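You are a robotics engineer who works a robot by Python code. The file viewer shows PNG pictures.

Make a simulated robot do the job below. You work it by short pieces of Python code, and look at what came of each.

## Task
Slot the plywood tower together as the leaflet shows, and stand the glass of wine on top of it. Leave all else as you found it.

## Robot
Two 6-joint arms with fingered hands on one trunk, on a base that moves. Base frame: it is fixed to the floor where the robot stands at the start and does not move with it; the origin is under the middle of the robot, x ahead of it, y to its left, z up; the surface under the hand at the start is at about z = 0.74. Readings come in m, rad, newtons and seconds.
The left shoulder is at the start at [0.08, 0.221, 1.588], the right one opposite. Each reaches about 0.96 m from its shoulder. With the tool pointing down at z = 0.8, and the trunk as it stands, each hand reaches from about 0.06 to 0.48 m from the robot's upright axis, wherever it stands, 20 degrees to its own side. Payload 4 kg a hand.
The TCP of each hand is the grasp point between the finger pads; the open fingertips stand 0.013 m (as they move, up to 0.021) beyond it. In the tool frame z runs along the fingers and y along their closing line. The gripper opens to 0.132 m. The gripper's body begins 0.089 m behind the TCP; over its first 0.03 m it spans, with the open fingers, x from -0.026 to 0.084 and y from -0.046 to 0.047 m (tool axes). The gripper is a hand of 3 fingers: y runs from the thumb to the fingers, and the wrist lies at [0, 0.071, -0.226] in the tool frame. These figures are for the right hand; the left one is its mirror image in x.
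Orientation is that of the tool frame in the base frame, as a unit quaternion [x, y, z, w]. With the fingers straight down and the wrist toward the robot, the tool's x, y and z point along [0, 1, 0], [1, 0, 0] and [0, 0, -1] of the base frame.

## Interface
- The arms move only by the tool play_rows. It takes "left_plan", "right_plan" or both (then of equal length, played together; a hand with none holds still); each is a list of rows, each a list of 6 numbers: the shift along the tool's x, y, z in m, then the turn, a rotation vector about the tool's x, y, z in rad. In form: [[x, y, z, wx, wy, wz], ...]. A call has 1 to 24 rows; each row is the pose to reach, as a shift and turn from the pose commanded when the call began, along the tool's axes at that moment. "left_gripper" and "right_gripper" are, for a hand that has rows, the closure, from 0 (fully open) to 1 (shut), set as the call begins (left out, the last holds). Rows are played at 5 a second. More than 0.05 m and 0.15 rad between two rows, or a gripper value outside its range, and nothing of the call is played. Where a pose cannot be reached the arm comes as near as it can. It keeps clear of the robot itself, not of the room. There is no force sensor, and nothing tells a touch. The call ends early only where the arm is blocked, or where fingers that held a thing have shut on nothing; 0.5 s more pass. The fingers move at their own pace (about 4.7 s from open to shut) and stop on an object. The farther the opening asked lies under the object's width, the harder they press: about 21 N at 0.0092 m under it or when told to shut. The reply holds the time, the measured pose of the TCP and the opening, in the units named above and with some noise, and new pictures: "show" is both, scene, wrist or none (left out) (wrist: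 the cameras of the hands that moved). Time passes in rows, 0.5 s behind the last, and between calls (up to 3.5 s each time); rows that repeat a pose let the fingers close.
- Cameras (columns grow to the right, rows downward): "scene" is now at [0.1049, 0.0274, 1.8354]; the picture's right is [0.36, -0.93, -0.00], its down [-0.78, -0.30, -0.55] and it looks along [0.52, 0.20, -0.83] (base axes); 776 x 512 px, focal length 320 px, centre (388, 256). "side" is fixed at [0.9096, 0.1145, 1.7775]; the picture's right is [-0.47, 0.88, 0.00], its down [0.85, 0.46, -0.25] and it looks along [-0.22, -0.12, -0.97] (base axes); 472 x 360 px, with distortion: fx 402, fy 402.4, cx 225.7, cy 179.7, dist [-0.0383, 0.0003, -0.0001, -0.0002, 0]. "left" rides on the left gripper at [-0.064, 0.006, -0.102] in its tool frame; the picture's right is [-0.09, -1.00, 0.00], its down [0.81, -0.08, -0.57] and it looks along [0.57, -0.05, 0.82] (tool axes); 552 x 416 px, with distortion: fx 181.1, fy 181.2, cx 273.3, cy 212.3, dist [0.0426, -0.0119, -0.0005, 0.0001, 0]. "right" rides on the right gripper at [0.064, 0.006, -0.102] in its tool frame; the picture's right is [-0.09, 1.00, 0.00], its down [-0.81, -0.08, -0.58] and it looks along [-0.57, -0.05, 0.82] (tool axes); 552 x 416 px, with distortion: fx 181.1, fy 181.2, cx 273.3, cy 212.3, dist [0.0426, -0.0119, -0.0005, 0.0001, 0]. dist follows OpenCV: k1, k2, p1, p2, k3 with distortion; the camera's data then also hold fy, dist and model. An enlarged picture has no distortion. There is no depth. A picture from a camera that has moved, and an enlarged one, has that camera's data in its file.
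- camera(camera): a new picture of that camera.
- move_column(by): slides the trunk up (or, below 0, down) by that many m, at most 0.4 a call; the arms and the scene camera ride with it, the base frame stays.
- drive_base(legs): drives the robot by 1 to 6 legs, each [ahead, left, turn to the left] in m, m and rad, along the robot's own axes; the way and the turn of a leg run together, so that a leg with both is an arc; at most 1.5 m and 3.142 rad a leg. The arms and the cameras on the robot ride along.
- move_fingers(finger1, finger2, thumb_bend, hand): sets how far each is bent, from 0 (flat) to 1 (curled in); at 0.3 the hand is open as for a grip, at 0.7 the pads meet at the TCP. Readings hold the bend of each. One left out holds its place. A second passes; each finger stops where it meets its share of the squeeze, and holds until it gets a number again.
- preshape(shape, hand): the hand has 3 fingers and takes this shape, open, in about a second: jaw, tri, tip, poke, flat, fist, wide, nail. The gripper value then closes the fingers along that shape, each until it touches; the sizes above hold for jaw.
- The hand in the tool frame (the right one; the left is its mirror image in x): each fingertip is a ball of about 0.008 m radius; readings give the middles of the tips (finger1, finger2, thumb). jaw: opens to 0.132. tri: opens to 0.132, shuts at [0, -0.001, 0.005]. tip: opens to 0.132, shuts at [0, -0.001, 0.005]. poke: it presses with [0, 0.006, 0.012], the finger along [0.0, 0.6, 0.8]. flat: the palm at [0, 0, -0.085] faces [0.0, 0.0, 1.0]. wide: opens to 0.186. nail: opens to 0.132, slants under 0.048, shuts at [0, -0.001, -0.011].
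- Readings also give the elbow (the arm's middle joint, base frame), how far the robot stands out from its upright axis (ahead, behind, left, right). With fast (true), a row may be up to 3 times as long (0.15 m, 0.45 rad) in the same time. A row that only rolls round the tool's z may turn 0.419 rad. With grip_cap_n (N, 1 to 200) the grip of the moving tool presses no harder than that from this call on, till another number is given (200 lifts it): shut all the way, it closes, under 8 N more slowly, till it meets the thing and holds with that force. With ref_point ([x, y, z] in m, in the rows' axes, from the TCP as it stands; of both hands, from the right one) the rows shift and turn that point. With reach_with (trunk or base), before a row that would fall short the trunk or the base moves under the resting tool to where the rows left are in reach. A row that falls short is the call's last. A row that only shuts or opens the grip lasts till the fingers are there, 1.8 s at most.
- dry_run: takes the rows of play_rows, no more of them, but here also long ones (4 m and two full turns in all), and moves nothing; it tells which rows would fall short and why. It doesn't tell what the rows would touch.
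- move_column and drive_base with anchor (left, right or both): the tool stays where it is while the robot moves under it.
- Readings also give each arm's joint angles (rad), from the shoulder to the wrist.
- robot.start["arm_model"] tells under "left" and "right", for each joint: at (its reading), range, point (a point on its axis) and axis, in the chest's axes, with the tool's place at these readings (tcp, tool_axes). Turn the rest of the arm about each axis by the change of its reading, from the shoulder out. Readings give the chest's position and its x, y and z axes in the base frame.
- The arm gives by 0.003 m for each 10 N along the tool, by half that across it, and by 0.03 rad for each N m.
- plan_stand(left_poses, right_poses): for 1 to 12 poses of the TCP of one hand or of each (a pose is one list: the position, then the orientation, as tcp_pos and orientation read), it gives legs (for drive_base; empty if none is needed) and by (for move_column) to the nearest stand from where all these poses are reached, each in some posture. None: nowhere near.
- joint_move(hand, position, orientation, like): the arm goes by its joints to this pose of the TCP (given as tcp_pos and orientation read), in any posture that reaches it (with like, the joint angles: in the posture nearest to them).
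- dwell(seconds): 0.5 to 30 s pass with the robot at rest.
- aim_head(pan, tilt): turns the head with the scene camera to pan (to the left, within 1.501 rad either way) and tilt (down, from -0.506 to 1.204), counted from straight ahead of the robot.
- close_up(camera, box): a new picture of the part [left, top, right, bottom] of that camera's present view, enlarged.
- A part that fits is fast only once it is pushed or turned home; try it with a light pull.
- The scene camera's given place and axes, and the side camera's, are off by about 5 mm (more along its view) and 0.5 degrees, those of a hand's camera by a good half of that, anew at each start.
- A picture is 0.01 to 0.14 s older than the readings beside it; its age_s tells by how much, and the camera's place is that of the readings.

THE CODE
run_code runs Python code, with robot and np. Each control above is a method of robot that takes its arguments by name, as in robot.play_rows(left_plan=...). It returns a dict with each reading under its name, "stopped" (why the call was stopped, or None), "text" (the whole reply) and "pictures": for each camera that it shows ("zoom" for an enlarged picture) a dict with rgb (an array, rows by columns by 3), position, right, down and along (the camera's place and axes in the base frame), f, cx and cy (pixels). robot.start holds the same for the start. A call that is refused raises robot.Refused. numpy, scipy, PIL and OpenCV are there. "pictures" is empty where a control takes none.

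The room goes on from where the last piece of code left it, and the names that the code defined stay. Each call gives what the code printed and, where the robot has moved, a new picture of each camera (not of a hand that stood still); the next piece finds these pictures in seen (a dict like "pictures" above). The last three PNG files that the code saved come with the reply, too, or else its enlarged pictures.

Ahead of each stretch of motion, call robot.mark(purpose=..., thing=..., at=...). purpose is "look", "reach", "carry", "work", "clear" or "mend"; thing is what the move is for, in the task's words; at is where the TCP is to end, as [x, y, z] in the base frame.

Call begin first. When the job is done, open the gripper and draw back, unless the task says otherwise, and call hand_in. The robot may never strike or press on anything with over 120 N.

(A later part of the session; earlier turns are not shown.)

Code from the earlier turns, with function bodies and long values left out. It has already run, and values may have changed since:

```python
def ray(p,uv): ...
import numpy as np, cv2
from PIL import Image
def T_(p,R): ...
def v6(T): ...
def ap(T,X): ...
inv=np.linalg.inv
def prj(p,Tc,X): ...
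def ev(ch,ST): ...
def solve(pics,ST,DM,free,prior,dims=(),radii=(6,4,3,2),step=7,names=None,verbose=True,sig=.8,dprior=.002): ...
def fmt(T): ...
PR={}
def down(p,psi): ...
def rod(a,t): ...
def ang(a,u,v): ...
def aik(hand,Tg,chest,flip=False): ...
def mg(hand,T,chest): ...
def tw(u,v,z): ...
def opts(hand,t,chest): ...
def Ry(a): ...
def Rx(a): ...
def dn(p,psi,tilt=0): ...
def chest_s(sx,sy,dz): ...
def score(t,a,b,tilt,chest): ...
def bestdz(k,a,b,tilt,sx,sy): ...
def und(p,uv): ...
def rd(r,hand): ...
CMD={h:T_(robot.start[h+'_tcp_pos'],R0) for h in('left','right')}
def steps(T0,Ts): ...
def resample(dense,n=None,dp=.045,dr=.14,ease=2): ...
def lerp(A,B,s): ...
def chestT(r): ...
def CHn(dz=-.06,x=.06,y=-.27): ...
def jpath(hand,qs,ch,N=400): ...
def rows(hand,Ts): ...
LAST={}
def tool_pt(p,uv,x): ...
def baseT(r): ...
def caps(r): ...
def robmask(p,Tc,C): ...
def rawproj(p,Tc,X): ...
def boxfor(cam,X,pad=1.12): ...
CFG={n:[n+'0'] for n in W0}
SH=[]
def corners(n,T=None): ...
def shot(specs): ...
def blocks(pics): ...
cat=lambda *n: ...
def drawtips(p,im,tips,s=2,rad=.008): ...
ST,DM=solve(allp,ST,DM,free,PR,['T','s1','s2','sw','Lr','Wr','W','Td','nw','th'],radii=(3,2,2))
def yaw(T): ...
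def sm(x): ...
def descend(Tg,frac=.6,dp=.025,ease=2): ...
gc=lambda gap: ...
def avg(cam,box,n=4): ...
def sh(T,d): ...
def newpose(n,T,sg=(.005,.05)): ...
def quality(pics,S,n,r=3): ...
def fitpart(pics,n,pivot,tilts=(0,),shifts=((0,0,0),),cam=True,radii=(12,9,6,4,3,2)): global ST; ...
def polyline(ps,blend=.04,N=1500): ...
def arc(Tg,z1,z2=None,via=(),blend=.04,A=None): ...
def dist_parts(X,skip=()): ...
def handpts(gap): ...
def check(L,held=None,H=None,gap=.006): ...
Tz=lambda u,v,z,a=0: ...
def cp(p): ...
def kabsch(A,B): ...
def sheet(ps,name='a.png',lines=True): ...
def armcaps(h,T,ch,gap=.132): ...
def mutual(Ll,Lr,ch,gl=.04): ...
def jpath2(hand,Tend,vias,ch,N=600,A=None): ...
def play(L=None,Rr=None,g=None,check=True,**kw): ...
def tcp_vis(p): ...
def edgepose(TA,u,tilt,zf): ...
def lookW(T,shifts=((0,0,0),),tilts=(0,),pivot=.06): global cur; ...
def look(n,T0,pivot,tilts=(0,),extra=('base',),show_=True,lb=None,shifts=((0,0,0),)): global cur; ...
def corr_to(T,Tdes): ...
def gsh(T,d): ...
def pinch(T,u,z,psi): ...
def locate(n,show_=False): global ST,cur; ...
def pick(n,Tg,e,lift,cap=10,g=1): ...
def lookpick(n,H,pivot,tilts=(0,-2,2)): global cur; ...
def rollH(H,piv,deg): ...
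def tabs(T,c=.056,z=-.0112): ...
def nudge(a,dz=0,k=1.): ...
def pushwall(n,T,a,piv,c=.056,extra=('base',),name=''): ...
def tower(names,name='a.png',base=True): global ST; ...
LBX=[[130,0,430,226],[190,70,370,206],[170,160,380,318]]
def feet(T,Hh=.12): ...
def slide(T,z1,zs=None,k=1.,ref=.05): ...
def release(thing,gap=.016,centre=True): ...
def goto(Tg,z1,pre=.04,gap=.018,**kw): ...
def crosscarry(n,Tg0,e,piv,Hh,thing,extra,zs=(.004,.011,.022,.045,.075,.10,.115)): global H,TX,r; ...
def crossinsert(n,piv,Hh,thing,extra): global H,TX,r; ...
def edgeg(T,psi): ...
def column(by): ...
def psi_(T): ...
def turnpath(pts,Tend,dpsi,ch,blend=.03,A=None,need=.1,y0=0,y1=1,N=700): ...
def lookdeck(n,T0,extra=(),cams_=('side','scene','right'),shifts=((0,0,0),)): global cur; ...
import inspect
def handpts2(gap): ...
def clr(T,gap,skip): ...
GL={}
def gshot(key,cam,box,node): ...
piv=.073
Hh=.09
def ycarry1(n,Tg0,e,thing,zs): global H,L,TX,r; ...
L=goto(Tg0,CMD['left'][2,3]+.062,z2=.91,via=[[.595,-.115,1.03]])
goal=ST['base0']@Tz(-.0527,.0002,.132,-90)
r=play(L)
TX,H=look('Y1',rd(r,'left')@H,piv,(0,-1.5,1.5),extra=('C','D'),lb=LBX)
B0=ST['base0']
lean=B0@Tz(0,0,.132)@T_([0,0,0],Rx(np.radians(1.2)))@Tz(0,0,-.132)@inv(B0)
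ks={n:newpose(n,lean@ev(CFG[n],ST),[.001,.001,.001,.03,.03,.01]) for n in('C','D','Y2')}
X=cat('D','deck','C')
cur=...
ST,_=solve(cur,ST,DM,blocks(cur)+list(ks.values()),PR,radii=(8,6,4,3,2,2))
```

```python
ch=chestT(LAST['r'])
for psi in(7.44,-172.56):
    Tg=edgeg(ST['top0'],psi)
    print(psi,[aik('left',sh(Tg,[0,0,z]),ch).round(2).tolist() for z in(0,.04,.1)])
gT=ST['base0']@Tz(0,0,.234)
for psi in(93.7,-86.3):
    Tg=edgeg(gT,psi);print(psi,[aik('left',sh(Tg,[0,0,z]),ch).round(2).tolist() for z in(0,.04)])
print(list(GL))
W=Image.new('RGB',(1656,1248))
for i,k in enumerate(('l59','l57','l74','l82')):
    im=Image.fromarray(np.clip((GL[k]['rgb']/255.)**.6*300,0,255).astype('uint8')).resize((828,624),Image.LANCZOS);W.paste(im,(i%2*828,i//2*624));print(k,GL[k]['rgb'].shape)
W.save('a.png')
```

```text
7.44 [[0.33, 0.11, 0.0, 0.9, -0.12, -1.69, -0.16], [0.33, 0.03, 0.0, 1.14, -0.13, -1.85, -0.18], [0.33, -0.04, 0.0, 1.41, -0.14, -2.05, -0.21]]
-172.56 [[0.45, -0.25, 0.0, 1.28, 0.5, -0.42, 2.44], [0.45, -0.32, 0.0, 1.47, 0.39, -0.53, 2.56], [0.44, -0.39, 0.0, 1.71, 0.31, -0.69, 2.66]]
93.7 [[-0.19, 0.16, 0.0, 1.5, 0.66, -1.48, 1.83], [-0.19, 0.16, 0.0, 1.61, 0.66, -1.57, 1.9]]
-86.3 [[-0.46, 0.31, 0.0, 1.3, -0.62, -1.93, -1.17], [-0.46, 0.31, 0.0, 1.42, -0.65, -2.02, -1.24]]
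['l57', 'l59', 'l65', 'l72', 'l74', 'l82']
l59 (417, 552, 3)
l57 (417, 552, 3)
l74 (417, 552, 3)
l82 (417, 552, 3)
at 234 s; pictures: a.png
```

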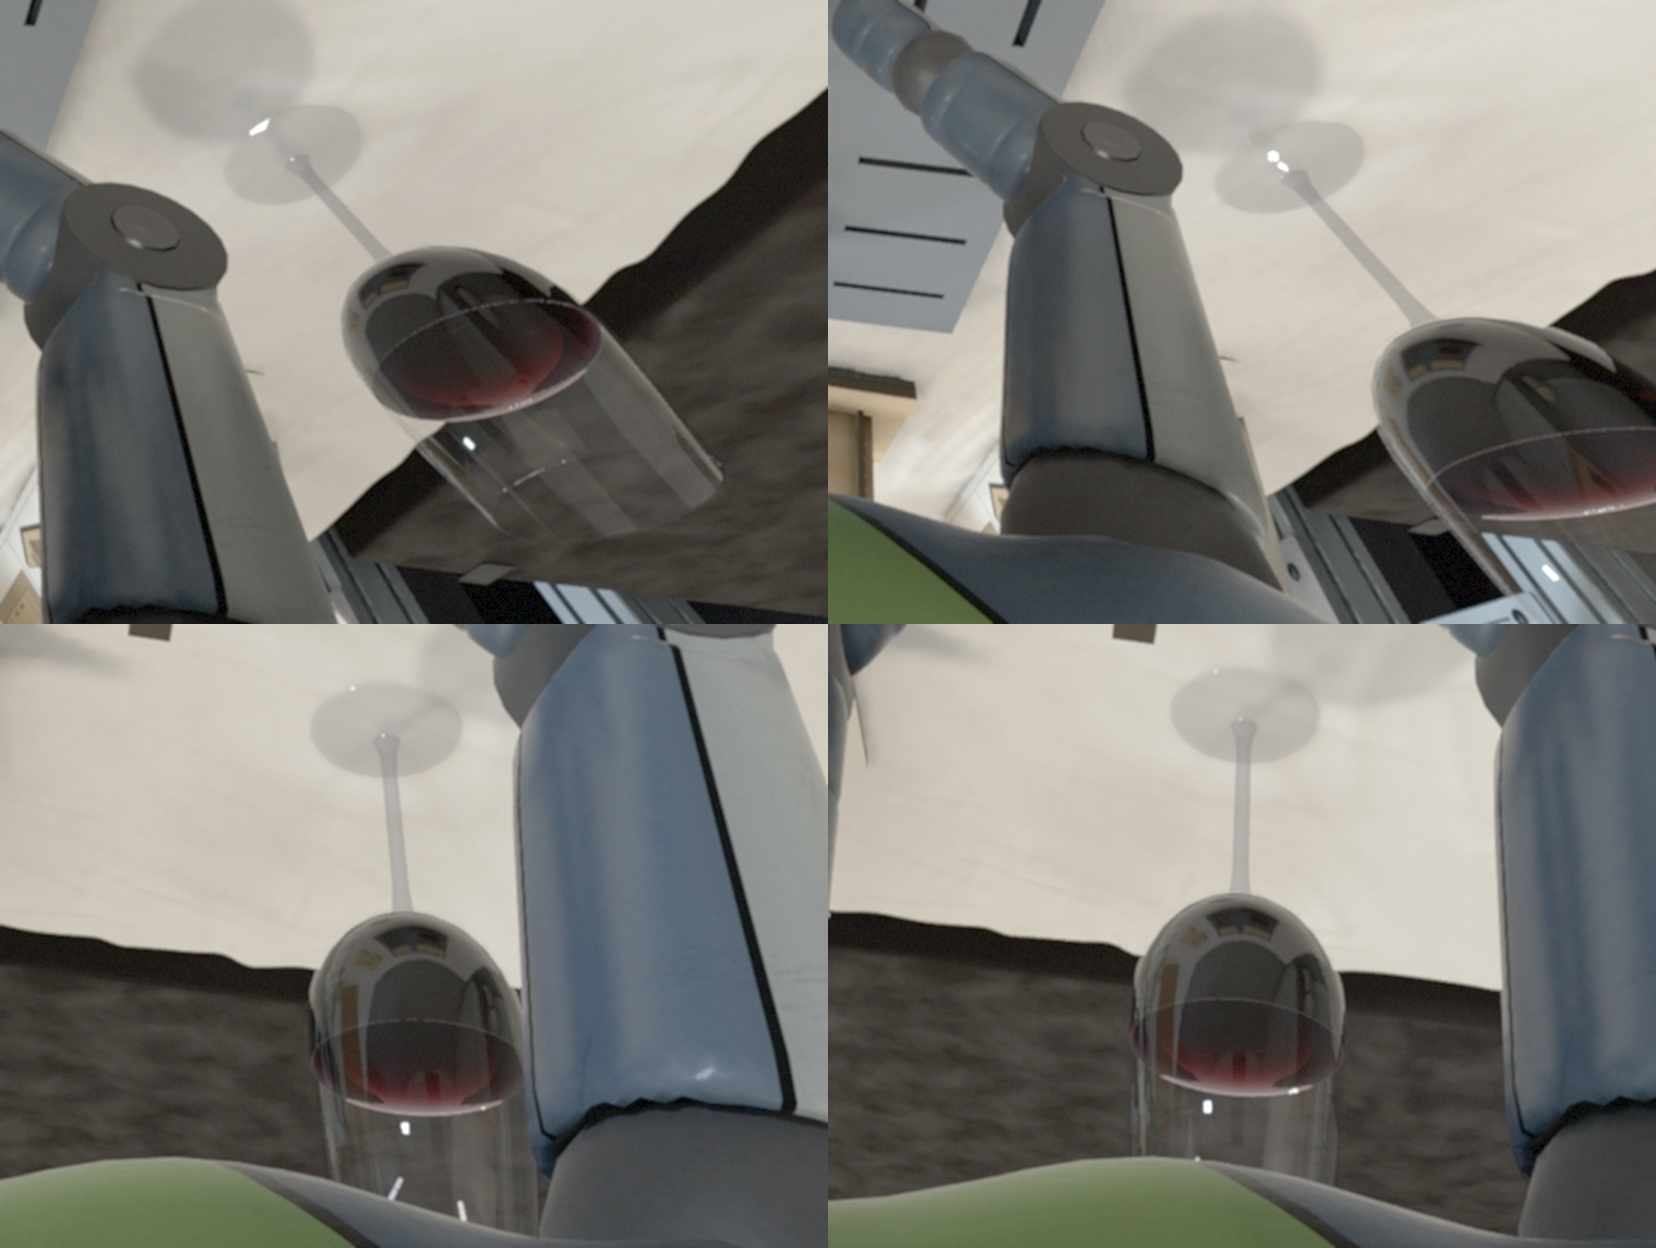

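```python
A=CMD['left'];Tg0=edgeg(ST['top0'],7.44);Te=sh(Tg0,[0,0,.033]);A1=sh(A,[0,0,.036]);a0=A1[:3,3];b0=Te[:3,3]
L1=[sh(A,[0,0,z]) for z in(.002,.003,.004,.011,.022,.036)]
D_=turnpath([a0+[0,0,.028],[.465,-.135,a0[2]+.022],[b0[0]+.005,b0[1]-.01,.86]],Te,183.7,ch,blend=.022,A=A1,need=.09)
L2=resample(D_,dp=.04,dr=.24,ease=1);check(L1,gap=.03);
CMD['left']=A1;check(L2,gap=.05);check(L2,gap=.096);CMD['left']=A
print(np.round(steps(A1,L2),3))
print(np.array([aik('left',T,ch) for T in L2]).round(2))
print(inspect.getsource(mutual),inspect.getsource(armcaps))
```

```text
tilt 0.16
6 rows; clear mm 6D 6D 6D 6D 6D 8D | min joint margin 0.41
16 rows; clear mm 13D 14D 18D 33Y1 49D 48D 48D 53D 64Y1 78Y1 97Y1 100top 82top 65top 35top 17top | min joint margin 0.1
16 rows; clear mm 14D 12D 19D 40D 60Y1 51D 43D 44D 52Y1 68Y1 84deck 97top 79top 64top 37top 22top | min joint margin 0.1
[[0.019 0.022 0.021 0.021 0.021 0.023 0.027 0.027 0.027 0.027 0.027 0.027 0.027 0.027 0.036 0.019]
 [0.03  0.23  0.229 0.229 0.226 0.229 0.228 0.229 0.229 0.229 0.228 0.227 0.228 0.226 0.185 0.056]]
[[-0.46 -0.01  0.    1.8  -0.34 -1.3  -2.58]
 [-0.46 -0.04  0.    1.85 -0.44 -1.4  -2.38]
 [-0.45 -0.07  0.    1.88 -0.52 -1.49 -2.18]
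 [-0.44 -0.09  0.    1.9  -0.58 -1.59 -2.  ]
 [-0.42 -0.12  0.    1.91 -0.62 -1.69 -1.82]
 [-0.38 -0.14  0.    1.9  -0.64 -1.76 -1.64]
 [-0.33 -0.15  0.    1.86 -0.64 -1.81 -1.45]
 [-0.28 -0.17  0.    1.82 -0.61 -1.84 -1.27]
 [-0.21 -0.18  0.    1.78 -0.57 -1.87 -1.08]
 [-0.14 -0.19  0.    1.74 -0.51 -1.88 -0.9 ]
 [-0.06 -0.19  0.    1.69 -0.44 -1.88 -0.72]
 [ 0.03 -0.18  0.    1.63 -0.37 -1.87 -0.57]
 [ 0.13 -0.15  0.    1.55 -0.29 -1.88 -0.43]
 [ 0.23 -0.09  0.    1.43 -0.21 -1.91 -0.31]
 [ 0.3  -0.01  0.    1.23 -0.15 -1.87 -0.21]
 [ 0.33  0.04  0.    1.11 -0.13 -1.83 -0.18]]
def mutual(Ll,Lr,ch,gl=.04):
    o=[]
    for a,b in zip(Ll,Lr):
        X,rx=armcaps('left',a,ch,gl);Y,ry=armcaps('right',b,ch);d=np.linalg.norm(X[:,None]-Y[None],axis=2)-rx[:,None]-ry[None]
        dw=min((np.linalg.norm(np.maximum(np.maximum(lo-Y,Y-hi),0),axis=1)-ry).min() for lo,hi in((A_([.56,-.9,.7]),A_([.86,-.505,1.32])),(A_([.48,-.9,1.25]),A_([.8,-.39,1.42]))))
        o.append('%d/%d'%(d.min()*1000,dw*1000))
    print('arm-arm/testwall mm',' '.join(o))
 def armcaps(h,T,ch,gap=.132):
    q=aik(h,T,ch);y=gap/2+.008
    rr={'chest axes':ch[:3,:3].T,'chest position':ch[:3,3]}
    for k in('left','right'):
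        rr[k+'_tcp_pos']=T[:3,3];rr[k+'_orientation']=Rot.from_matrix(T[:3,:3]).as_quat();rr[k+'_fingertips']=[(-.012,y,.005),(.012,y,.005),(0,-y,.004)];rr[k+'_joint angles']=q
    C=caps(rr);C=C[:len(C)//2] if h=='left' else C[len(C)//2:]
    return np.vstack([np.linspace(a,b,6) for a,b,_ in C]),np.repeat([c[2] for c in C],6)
at 234 s; pictures: none, as the robot has not moved
```

```python
mutual(L2,[CMD['right']]*len(L2),ch,gl=.096)
robot.mark(purpose='clear',thing='second upper cross piece',at=A1[:3,3].tolist())
r=play(L1,g=gc(.096))
robot.mark(purpose='reach',thing='top plate',at=Tg0[:3,3].tolist())
r=play(L2,fast=True)
e=locate('top')
ps=tower(['deck','C','D','Y2','Y1'],name='a.png');CFG['base']=['base0']
```

```text
arm-arm/testwall mm 193/134 192/134 193/134 198/134 207/134 218/134 234/134 242/134 246/134 253/134 265/134 283/134 296/134 299/134 301/134 301/134
t 235.4 left gap 0.094 err [ 1.8 -0.7  0. ] [-3.8  2.4  4.4] trunk 0.0 tips [[55.1, 4.6], [55.0, 5.0], [-57.8, 3.7]]
t 239.9 left gap 0.0938 err [1.  0.4 1.6] [-0.9  0.8  1.8] trunk 0.0 tips [[55.1, 4.6], [55.7, 4.3], [-57.8, 3.7]]
n 700 med 0.1 inl 1.0
tcp-cmd [ 1.6  1.2 -0.1] [-1.4  1.8  1.9] {'89left0': (128, 0.12), '89left1': (148, 0.06), '89left2': (119, 0.07), '89left3': (136, 0.16)}
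n 5018 med 0.126 inl 0.94
base moved [   -0.02    -0.01    -0.04] mm  [   0.00   -0.00   -0.01] deg
deck on base [    0.04     0.13   131.86] mm  [   0.01   -0.01 -179.98] deg [(135, 0.13), (182, 0.16), (129, 0.14), (128, 0.13), (108, 0.04)]
C on base [    0.35   -25.98   131.95] mm  [   0.03    0.02    0.10] deg [(174, 0.17), (147, 0.19), (102, 0.17), (162, 0.17), (98, 0.14)]
D on base [    0.24    25.74   132.11] mm  [  -0.13    0.08    0.05] deg [(162, 0.17), (145, 0.19), (106, 0.16), (151, 0.18), (91, 0.16)]
Y2 on base [   53.54    -0.22   131.48] mm  [   0.00    0.02  -89.81] deg [(90, 0.14), (85, 0.12), (60, 0.12), (82, 0.14), (57, 0.21)]
Y1 on base [  -52.25    -0.33   131.42] mm  [  -0.01   -0.02  -89.97] deg [(83, 0.11), (79, 0.12), (56, 0.12), (83, 0.11), (82, 0.1)]
at 240 s; pictures: scene, left, side, b.png, a.png
```

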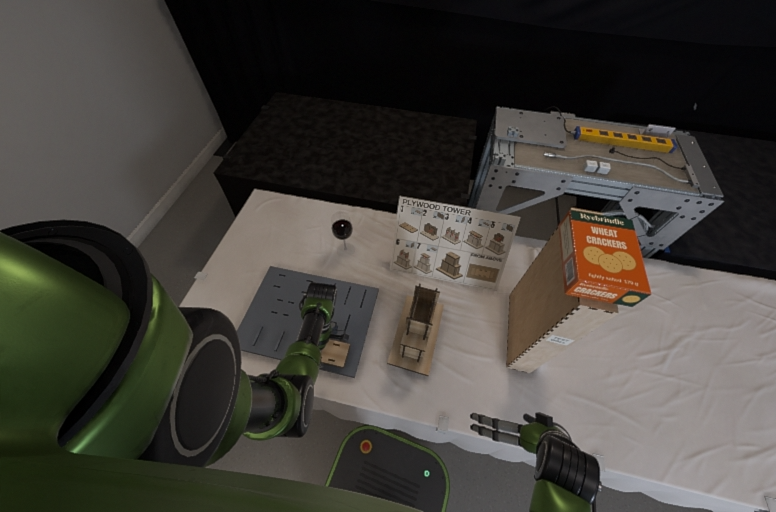

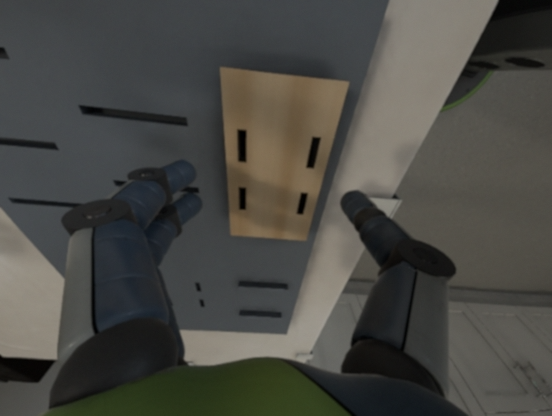

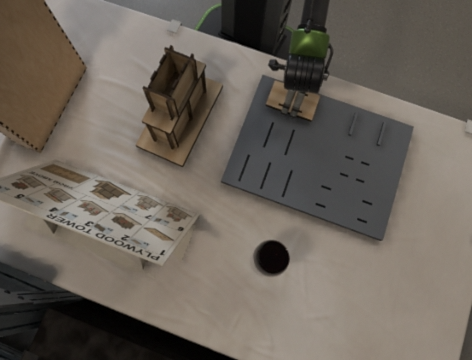

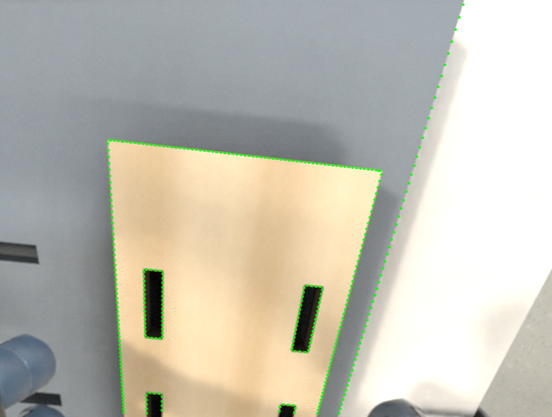

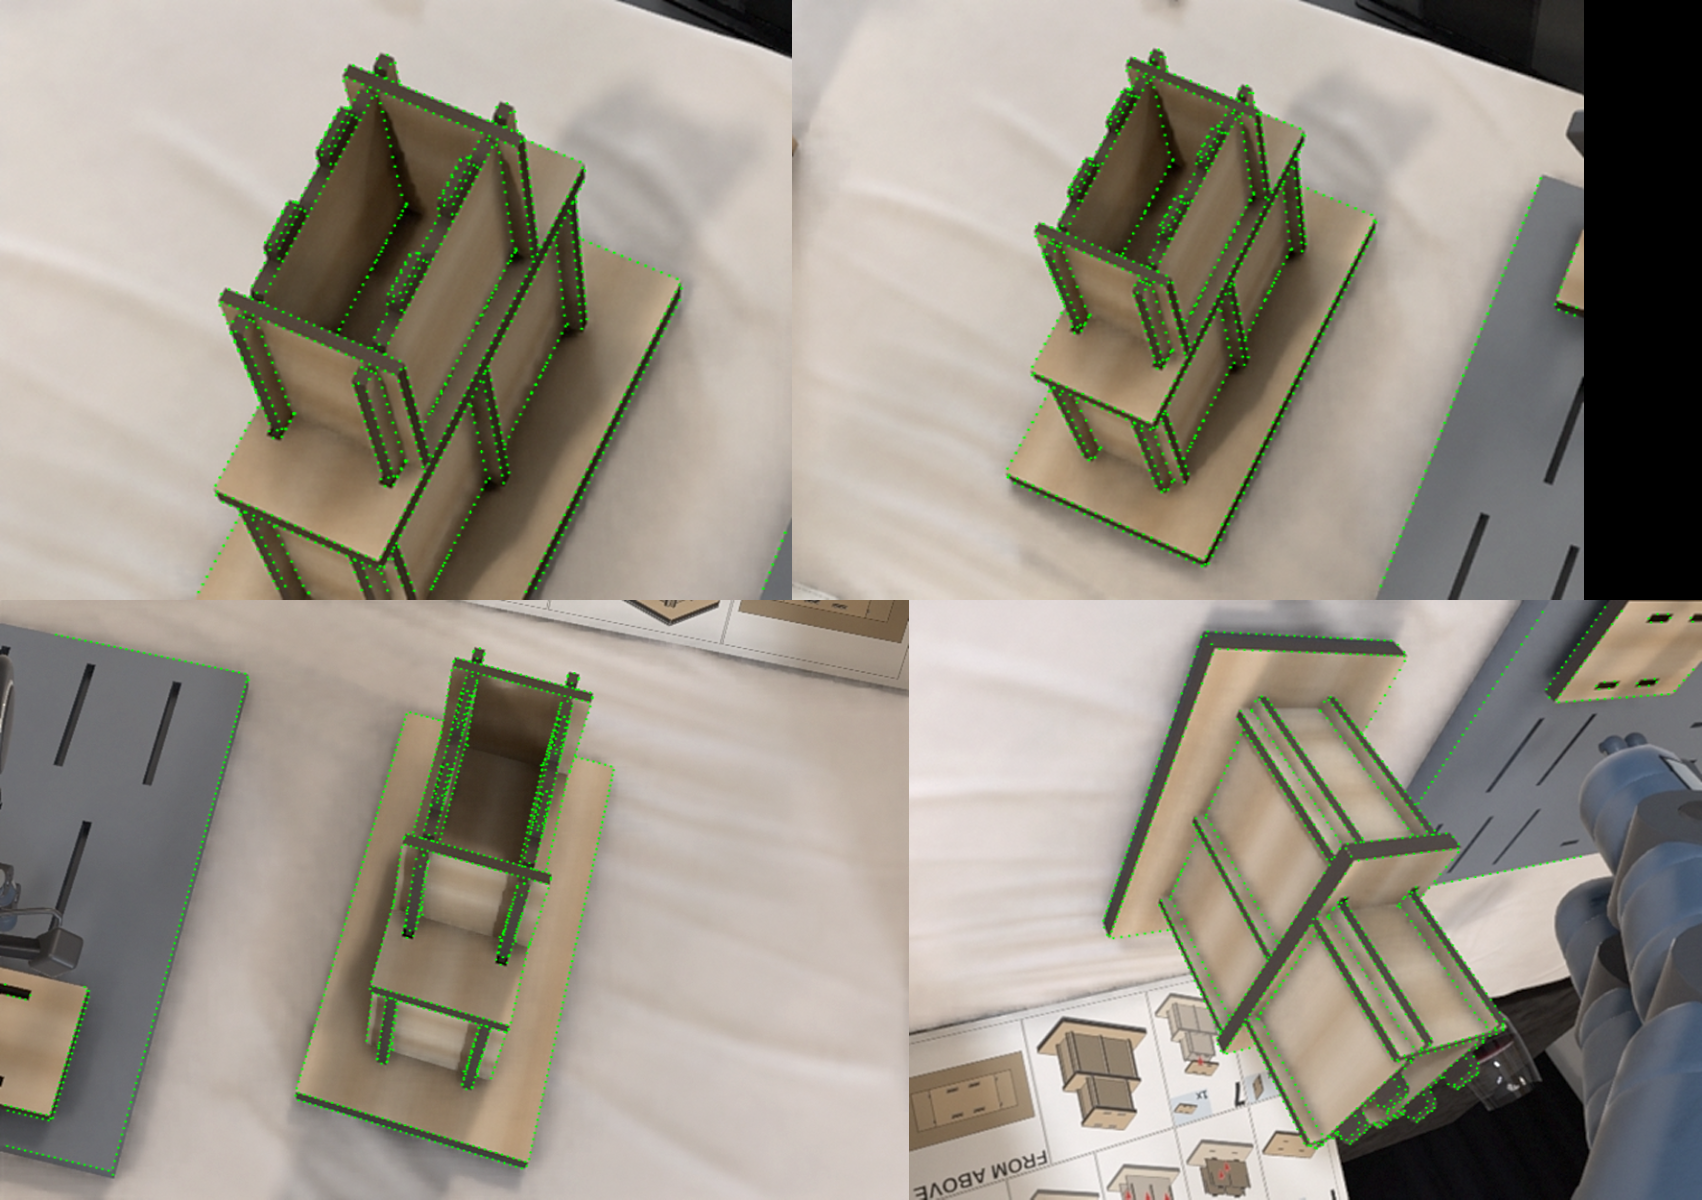

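```python
goal=ST['base0']@Tz(.0004,0,.234,180.07)
Tg=pick('top',Tg0,e,0,cap=14,g=gc(.06));H=inv(Tg0)@ST['top0']
assert .068<LAST['r']['left_finger_gap']<.076
robot.mark(purpose='carry',thing='top plate',at=(goal@inv(H))[:3,3].tolist())
r=play([sh(Tg,[0,0,z]) for z in(.004,.011,.02,.028)])
TD,H=lookdeck('top',rd(r,'left')@H,cams_=('side','scene'))
Te=sh(goal,[0,0,.02])@inv(H);A=CMD['left'];a0=A[:3,3];b0=Te[:3,3]
D_=turnpath([a0+[0,0,.03],[.51,-.06,b0[2]+.02],b0+[0,0,.03]],Te,86.3,ch,blend=.025,need=.1)
L=resample(D_,dp=.034,dr=.12);check(L,'top',H,gap=.072)
print(np.array([aik('left',T,ch) for T in L]).round(2))
```

```text
t 241.2 left gap 0.0938 err [ 0.7 -0.5 -0.4] [-0.9  0.8  1.8] trunk 0.0 tips [[55.1, 4.6], [55.7, 4.3], [-57.8, 3.7]]
t 242.6 left gap 0.07 err [ 1.8 -0.2 -1.6] [-0.9  0.8  1.8] trunk 0.0 tips [[44.8, 5.3], [43.9, 4.4], [-43.8, 4.3]]
t 243.9 left gap 0.07 err [ 1.6 -2.1 -0.4] [-0.9  0.8  1.8] trunk 0.0 tips [[44.8, 5.3], [43.9, 4.4], [-43.8, 4.3]]
q [309] of 455
n 856 med 0.141 inl 0.95
top [  402.49    51.35   811.37] mm  [   0.66   -0.15   97.45] deg [0.06 0.09 0.2  1.91 1.88 0.83]
{'91left0': (219, 0.1), '91left1': (251, 0.29), '91side2': (96, 0.15), '91scene3': (72, 0.1)}
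tcp-cmd [ 1.2 -1.1 -1.3] [-1.4  3.9  1.7]
in hand [    0.96     0.59    -2.24] mm  [-178.87    0.20    0.09] deg
tips in part [[-12.1, -44.4, -6.6], [11.1, -43.4, -5.8], [-0.9, 44.3, -7.4]]
to goal [  155.00  -265.33  -183.13] mm  [   0.65   -0.16  -86.36] deg
tilt 0.53
20 rows; clear mm 38rack/42rack 52rack/57rack 70rack/75rack 86rack/92rack 100rack/106rack 116rack/107deck 119Y1/97deck 120Y1/79Y1 107Y1/61Y1 84Y1/57Y1 66Y1/58D 50Y1/53D 40Y1/45D 31D/38D 29D/34D 30D/34D 33C/38D 31C/35C 21D/22C 12D/13D | min joint margin 0.1
[[ 0.32  0.02  0.    1.15 -0.12 -1.85 -0.18]
 [ 0.31 -0.02  0.    1.28 -0.1  -1.9  -0.15]
 [ 0.29 -0.1   0.    1.43 -0.04 -1.89 -0.06]
 [ 0.27 -0.15  0.    1.55  0.02 -1.86  0.02]
 [ 0.26 -0.2   0.    1.65  0.08 -1.82  0.1 ]
 [ 0.24 -0.24  0.    1.74  0.16 -1.78  0.18]
 [ 0.23 -0.27  0.    1.82  0.24 -1.75  0.27]
 [ 0.21 -0.28  0.    1.88  0.33 -1.74  0.36]
 [ 0.19 -0.26  0.    1.93  0.41 -1.75  0.48]
 [ 0.17 -0.23  0.    1.97  0.5  -1.78  0.63]
 [ 0.13 -0.19  0.    1.97  0.57 -1.79  0.79]
 [ 0.09 -0.15  0.    1.94  0.63 -1.78  0.95]
 [ 0.05 -0.1   0.    1.9   0.67 -1.77  1.1 ]
 [ 0.01 -0.05  0.    1.86  0.7  -1.75  1.26]
 [-0.04 -0.    0.    1.82  0.71 -1.73  1.41]
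 [-0.08  0.05  0.    1.77  0.71 -1.7   1.56]
 [-0.12  0.1   0.    1.71  0.7  -1.67  1.71]
 [-0.17  0.15  0.    1.65  0.67 -1.62  1.85]
 [-0.2   0.16  0.    1.59  0.65 -1.55  1.89]
 [-0.2   0.16  0.    1.56  0.65 -1.52  1.87]]
at 244 s; pictures: scene, left, side, 1093_zoom.png, 1095_zoom.png, 1097_zoom.png
```

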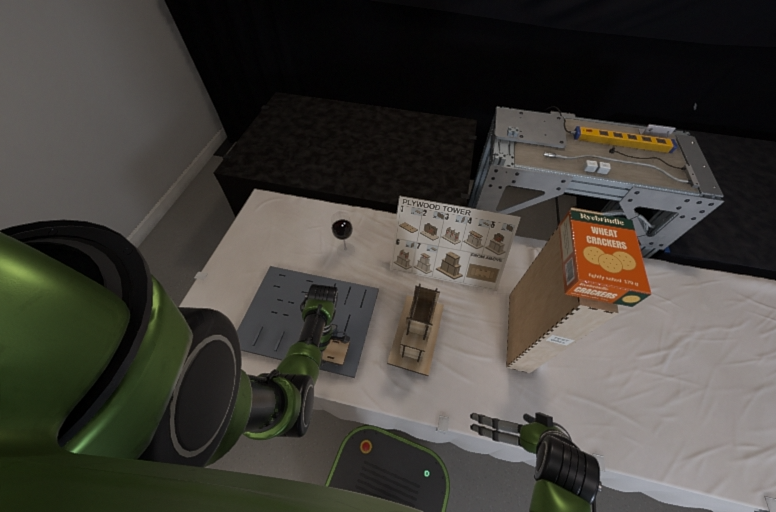

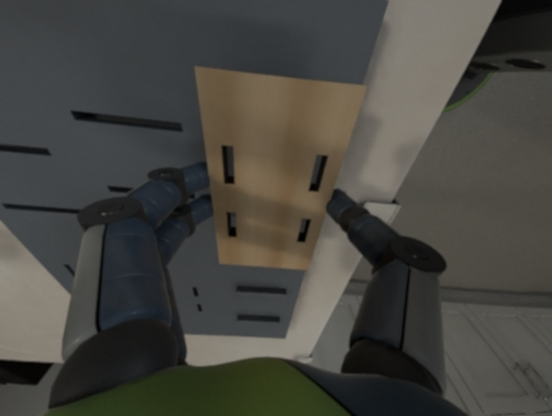

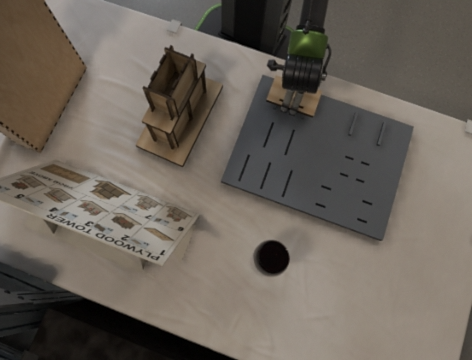

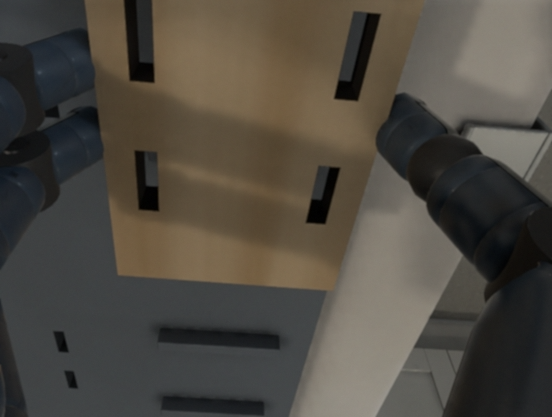

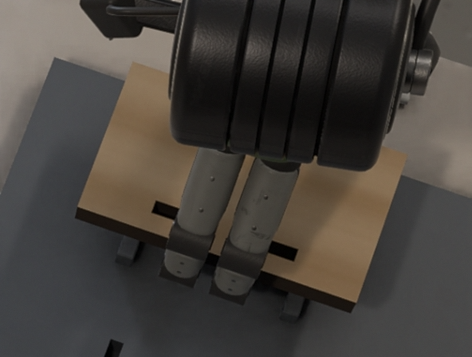

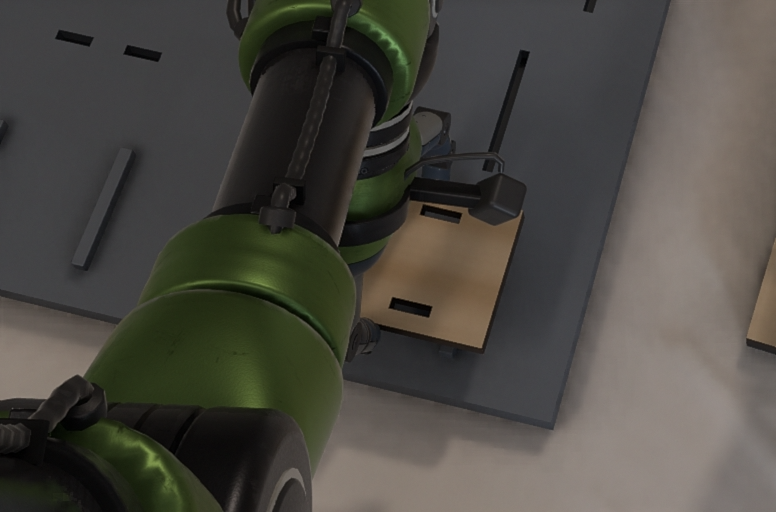

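```python
r=play(L)
TD,H2=lookdeck('top',rd(r,'left')@H,extra=('C','D'))
assert np.abs(v6(inv(H)@H2)[:3]).max()<.001
H=H2
Tn=corr_to(TD,goal@Tz(0,0,.014))
r=play([lerp(CMD['left'],Tn,.6),Tn])
TD,H=lookdeck('top',rd(r,'left')@H,extra=('C','D'))
sheet(cur)
```

```text
t 248.7 left gap 0.0697 err [ 2.2 -0.9  0. ] [-1.8  2.7  4.1] trunk 0.0 tips [[44.8, 5.3], [43.9, 4.4], [-43.8, 4.3]]
q [455] of 621
n 2736 med 0.147 inl 0.92
top [  575.21  -203.93  1014.16] mm  [  -0.21   -0.07 -176.08] deg [0.05 0.05 0.05 1.11 0.72 0.69]
{'92left0': (215, 0.15), '92left1': (252, 0.36), '92side2': (99, 0.09), '92scene3': (148, 0.12), '92right4': (146, 0.22)}
tcp-cmd [ 0.5 -0.8 -0.4] [-1.8  2.5  1.9]
in hand [    0.99     0.51    -2.26] mm  [-179.18    0.12    0.08] deg
tips in part [[-12.1, -44.4, -6.9], [11.1, -43.5, -6.1], [-0.9, 44.2, -7.2]]
to goal [   -0.39     0.87    19.66] mm  [  -0.22   -0.07    0.11] deg
t 249.5 left gap 0.0697 err [ 1.1 -1.8  1.2] [1.9 4.2 4.1] trunk 0.0 tips [[44.8, 5.3], [43.9, 4.4], [-43.8, 4.3]]
q [416] of 658
n 2686 med 0.147 inl 0.93
top [  574.77  -203.41  1009.49] mm  [  -0.20   -0.07 -176.16] deg [0.05 0.05 0.05 1.1  0.7  0.71]
{'93left0': (213, 0.14), '93left1': (252, 0.31), '93side2': (98, 0.09), '93scene3': (145, 0.1), '93right4': (148, 0.22)}
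tcp-cmd [ 0.5 -1.1  0.6] [2.7 3.8 3. ]
in hand [    0.98     0.52    -2.26] mm  [-179.13    0.13    0.11] deg
tips in part [[-12.1, -44.4, -6.9], [11.1, -43.5, -6.0], [-0.9, 44.2, -7.2]]
to goal [    0.02     0.32    14.98] mm  [  -0.20   -0.06    0.04] deg
at 249 s; pictures: scene, left, side, a.png
```

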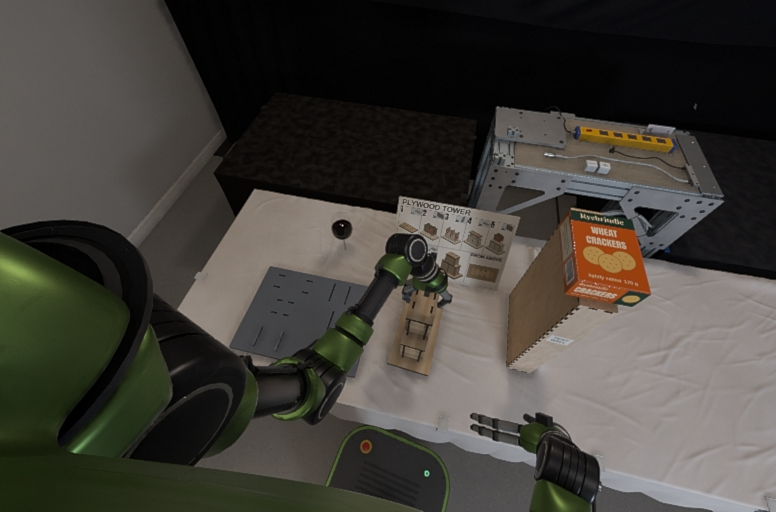

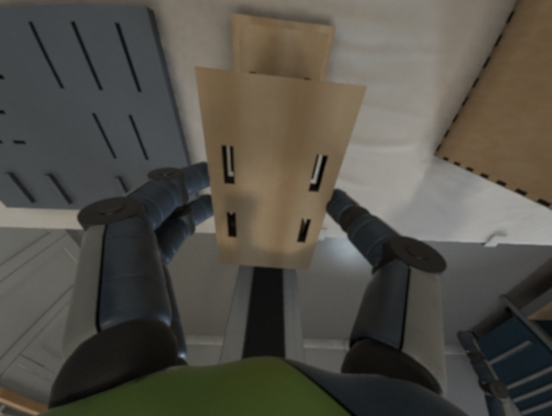

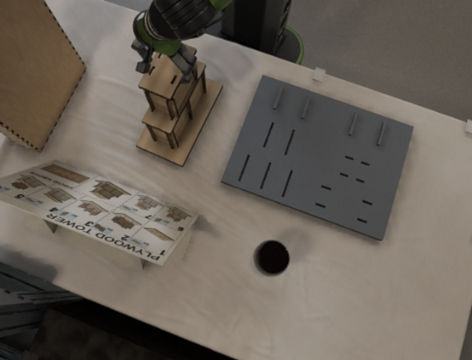

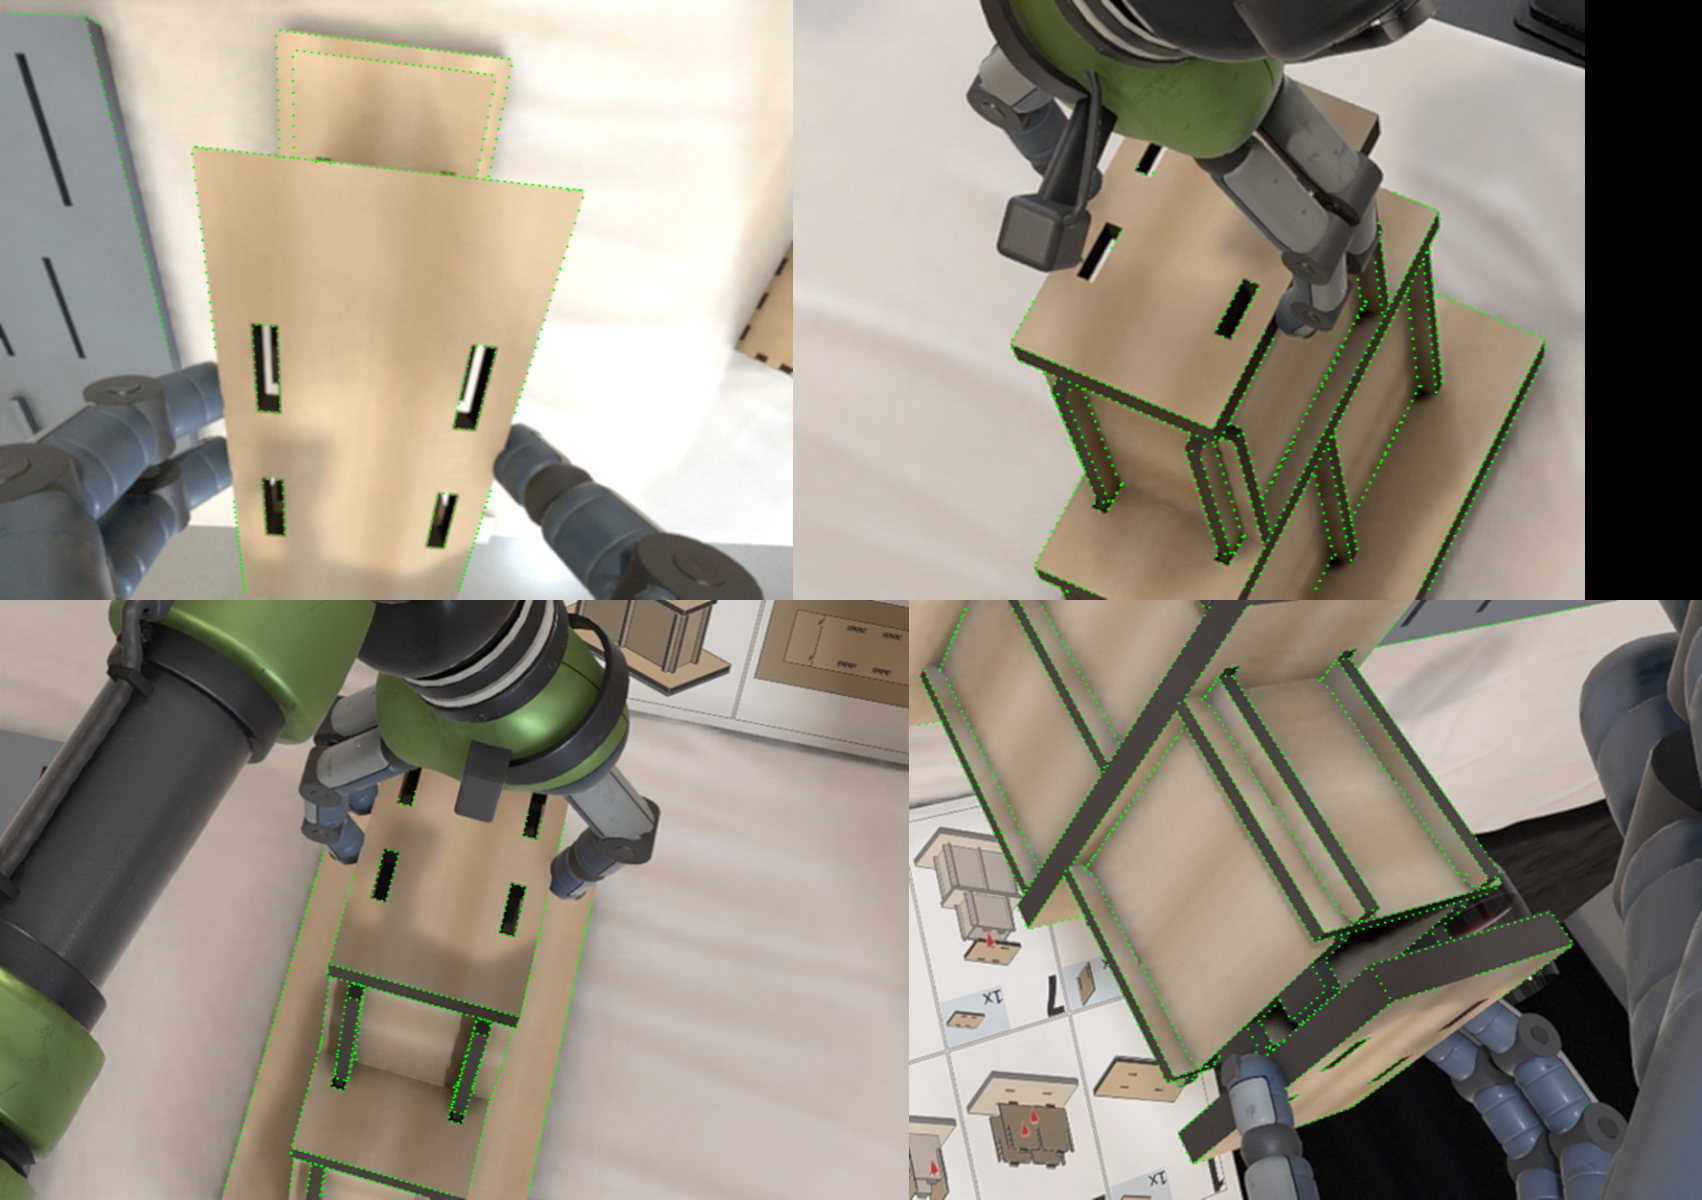

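```python
A=CMD['left']
robot.mark(purpose='work',thing='top plate',at=sh(A,[0,0,-.015])[:3,3].tolist())
d=goal[:3,:3]@np.array([0,-.0003,0])
r=play([sh(A,d+[0,0,-z]) for z in (.003,.006,.010,.014,.018)])
TD,H=lookdeck('top',goal,extra=('C','D'),shifts=((0,0,0),(0,0,.004),(0,0,.008),(0,0,.011)))
sheet(cur)
```

```text
t 250.8 left gap 0.0697 err [ 1.6 -1.1  4.1] [0.1 0.1 6.1] trunk 0.0 tips [[44.8, 5.3], [43.9, 4.4], [-43.8, 4.3]]
q [474, 474, 218, 135] of 636
n 2617 med 0.163 inl 0.95
top [  575.13  -202.79   994.39] mm  [  -0.17   -0.09 -176.17] deg [0.05 0.05 0.06 1.02 0.67 0.68]
{'94left0': (212, 0.15), '94left1': (253, 0.3), '94side2': (92, 0.12), '94scene3': (140, 0.08), '94right4': (170, 0.22)}
tcp-cmd [ 0.9 -0.7  3.1] [1.6 2.  3. ]
in hand [    0.98     0.49    -2.68] mm  [-179.17    0.25    0.13] deg
tips in part [[-12.1, -44.4, -7.3], [11.1, -43.5, -6.5], [-0.9, 44.2, -7.6]]
to goal [   -0.39    -0.27    -0.12] mm  [  -0.18   -0.09    0.02] deg
at 251 s; pictures: scene, left, side, a.png
```

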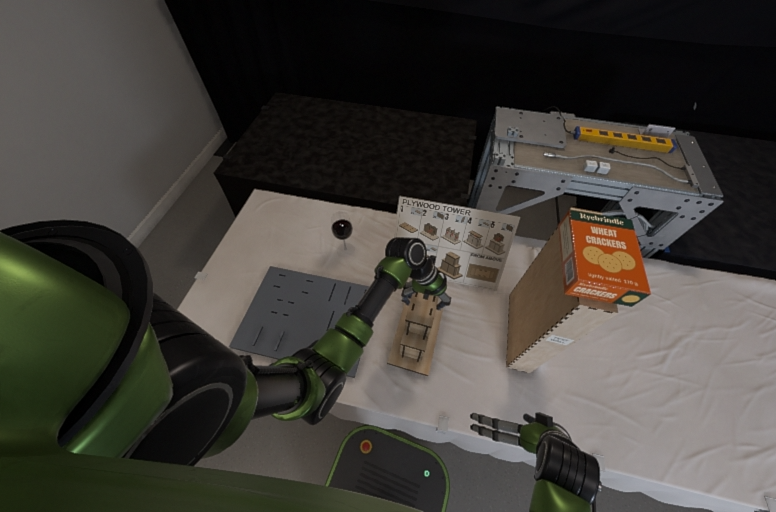

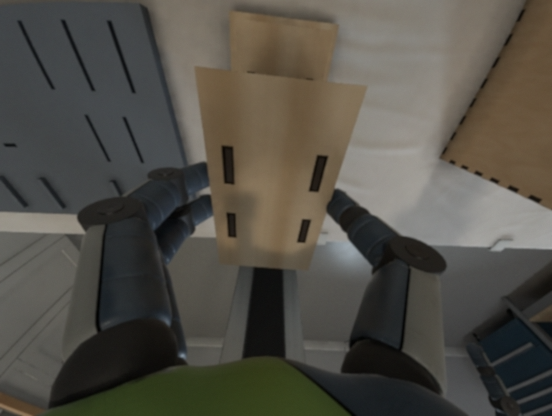

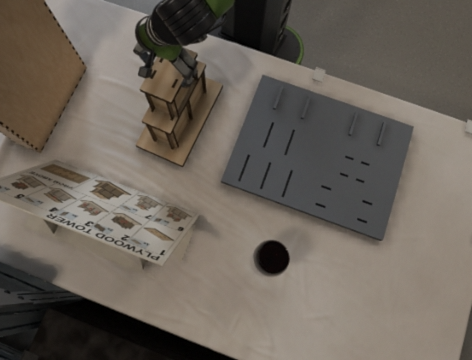

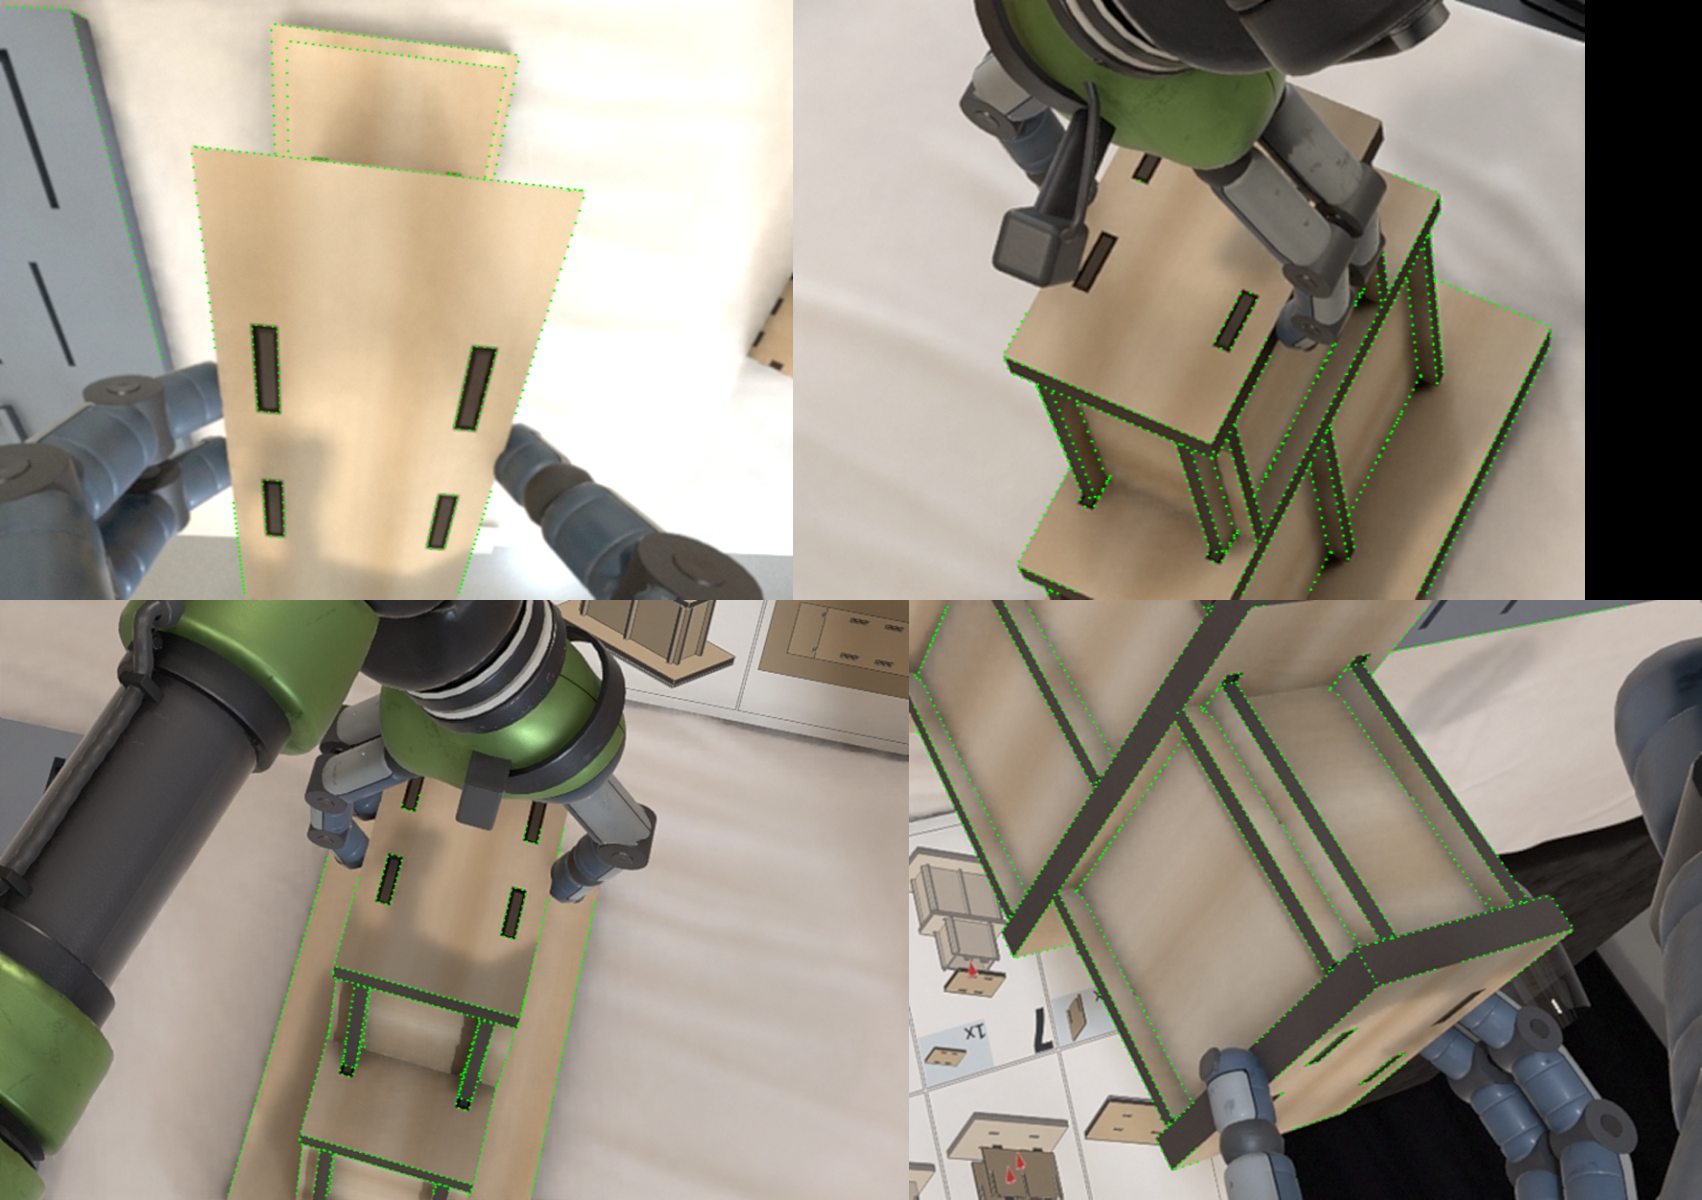

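```python
ns=[p['chain'][1] for p in cur if p['cam']=='scene'][0]
gshot('s','scene',[302,210,382,263],ns);gshot('d','side',[233,228,313,289],None)
gshot('sl','scene',[380,185,530,300],ns)
import types
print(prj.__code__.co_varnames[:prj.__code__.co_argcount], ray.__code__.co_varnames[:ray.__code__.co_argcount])
def gproj(p,X):
    Y=ap(inv(p['T']),X);return np.c_[p['f']*Y[:,0]/Y[:,2]+p['cx'],p.get('fy',p['f'])*Y[:,1]/Y[:,2]+p['cy']]
def gray_(p,uv):
    d=p['T'][:3,:3]@np.array([(uv[0]-p['cx'])/p['f'],(uv[1]-p['cy'])/p.get('fy',p['f']),1]);return p['T'][:3,3],d/np.linalg.norm(d)
def gtri(obs):
    A=np.zeros((3,3));b=np.zeros(3);R=[gray_(GL[k],uv) for k,uv in obs]
    for o,d in R: M=np.eye(3)-np.outer(d,d);A+=M;b+=M@o
    X=np.linalg.solve(A,b);return (X*1000).round(1),[round(np.linalg.norm(np.cross(X-o,d))*1000,1) for o,d in R]
print(gtri([('l59',(297/1.5,162/1.5)),('l57',((1295-828)/1.5,178/1.5)),('l74',(387/1.5,(742-624)/1.5)),('l82',((1244-828)/1.5,(727-624)/1.5))]))
GL['r62']=dict(SH[62][4]);GL['r62']['T']=ev(SH[62][4]['chain'],ST)
GL['r60']=dict(SH[60][4]);GL['r60']['T']=ev(SH[60][4]['chain'],ST)
W=Image.new('RGB',(1656,1248))
for i,k in enumerate(('s','d','r62','sl')):
    m=GL[k]['rgb'];im=Image.fromarray(np.clip((m/255.)**.6*300,0,255).astype('uint8'));im=im.resize((828,int(828*im.height/im.width)),Image.LANCZOS);W.paste(im,(i%2*828,i//2*624));print(k,m.shape,GL[k]['f'],GL[k]['cx'],GL[k]['cy'])
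W.save('a.png')
```

```text
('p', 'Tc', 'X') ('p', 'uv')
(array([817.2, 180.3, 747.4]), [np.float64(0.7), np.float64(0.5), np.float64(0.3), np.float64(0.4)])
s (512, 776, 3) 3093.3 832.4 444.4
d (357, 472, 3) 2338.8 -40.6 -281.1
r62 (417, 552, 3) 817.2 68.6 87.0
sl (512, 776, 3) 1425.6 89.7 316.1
at 251 s; pictures: a.png
```

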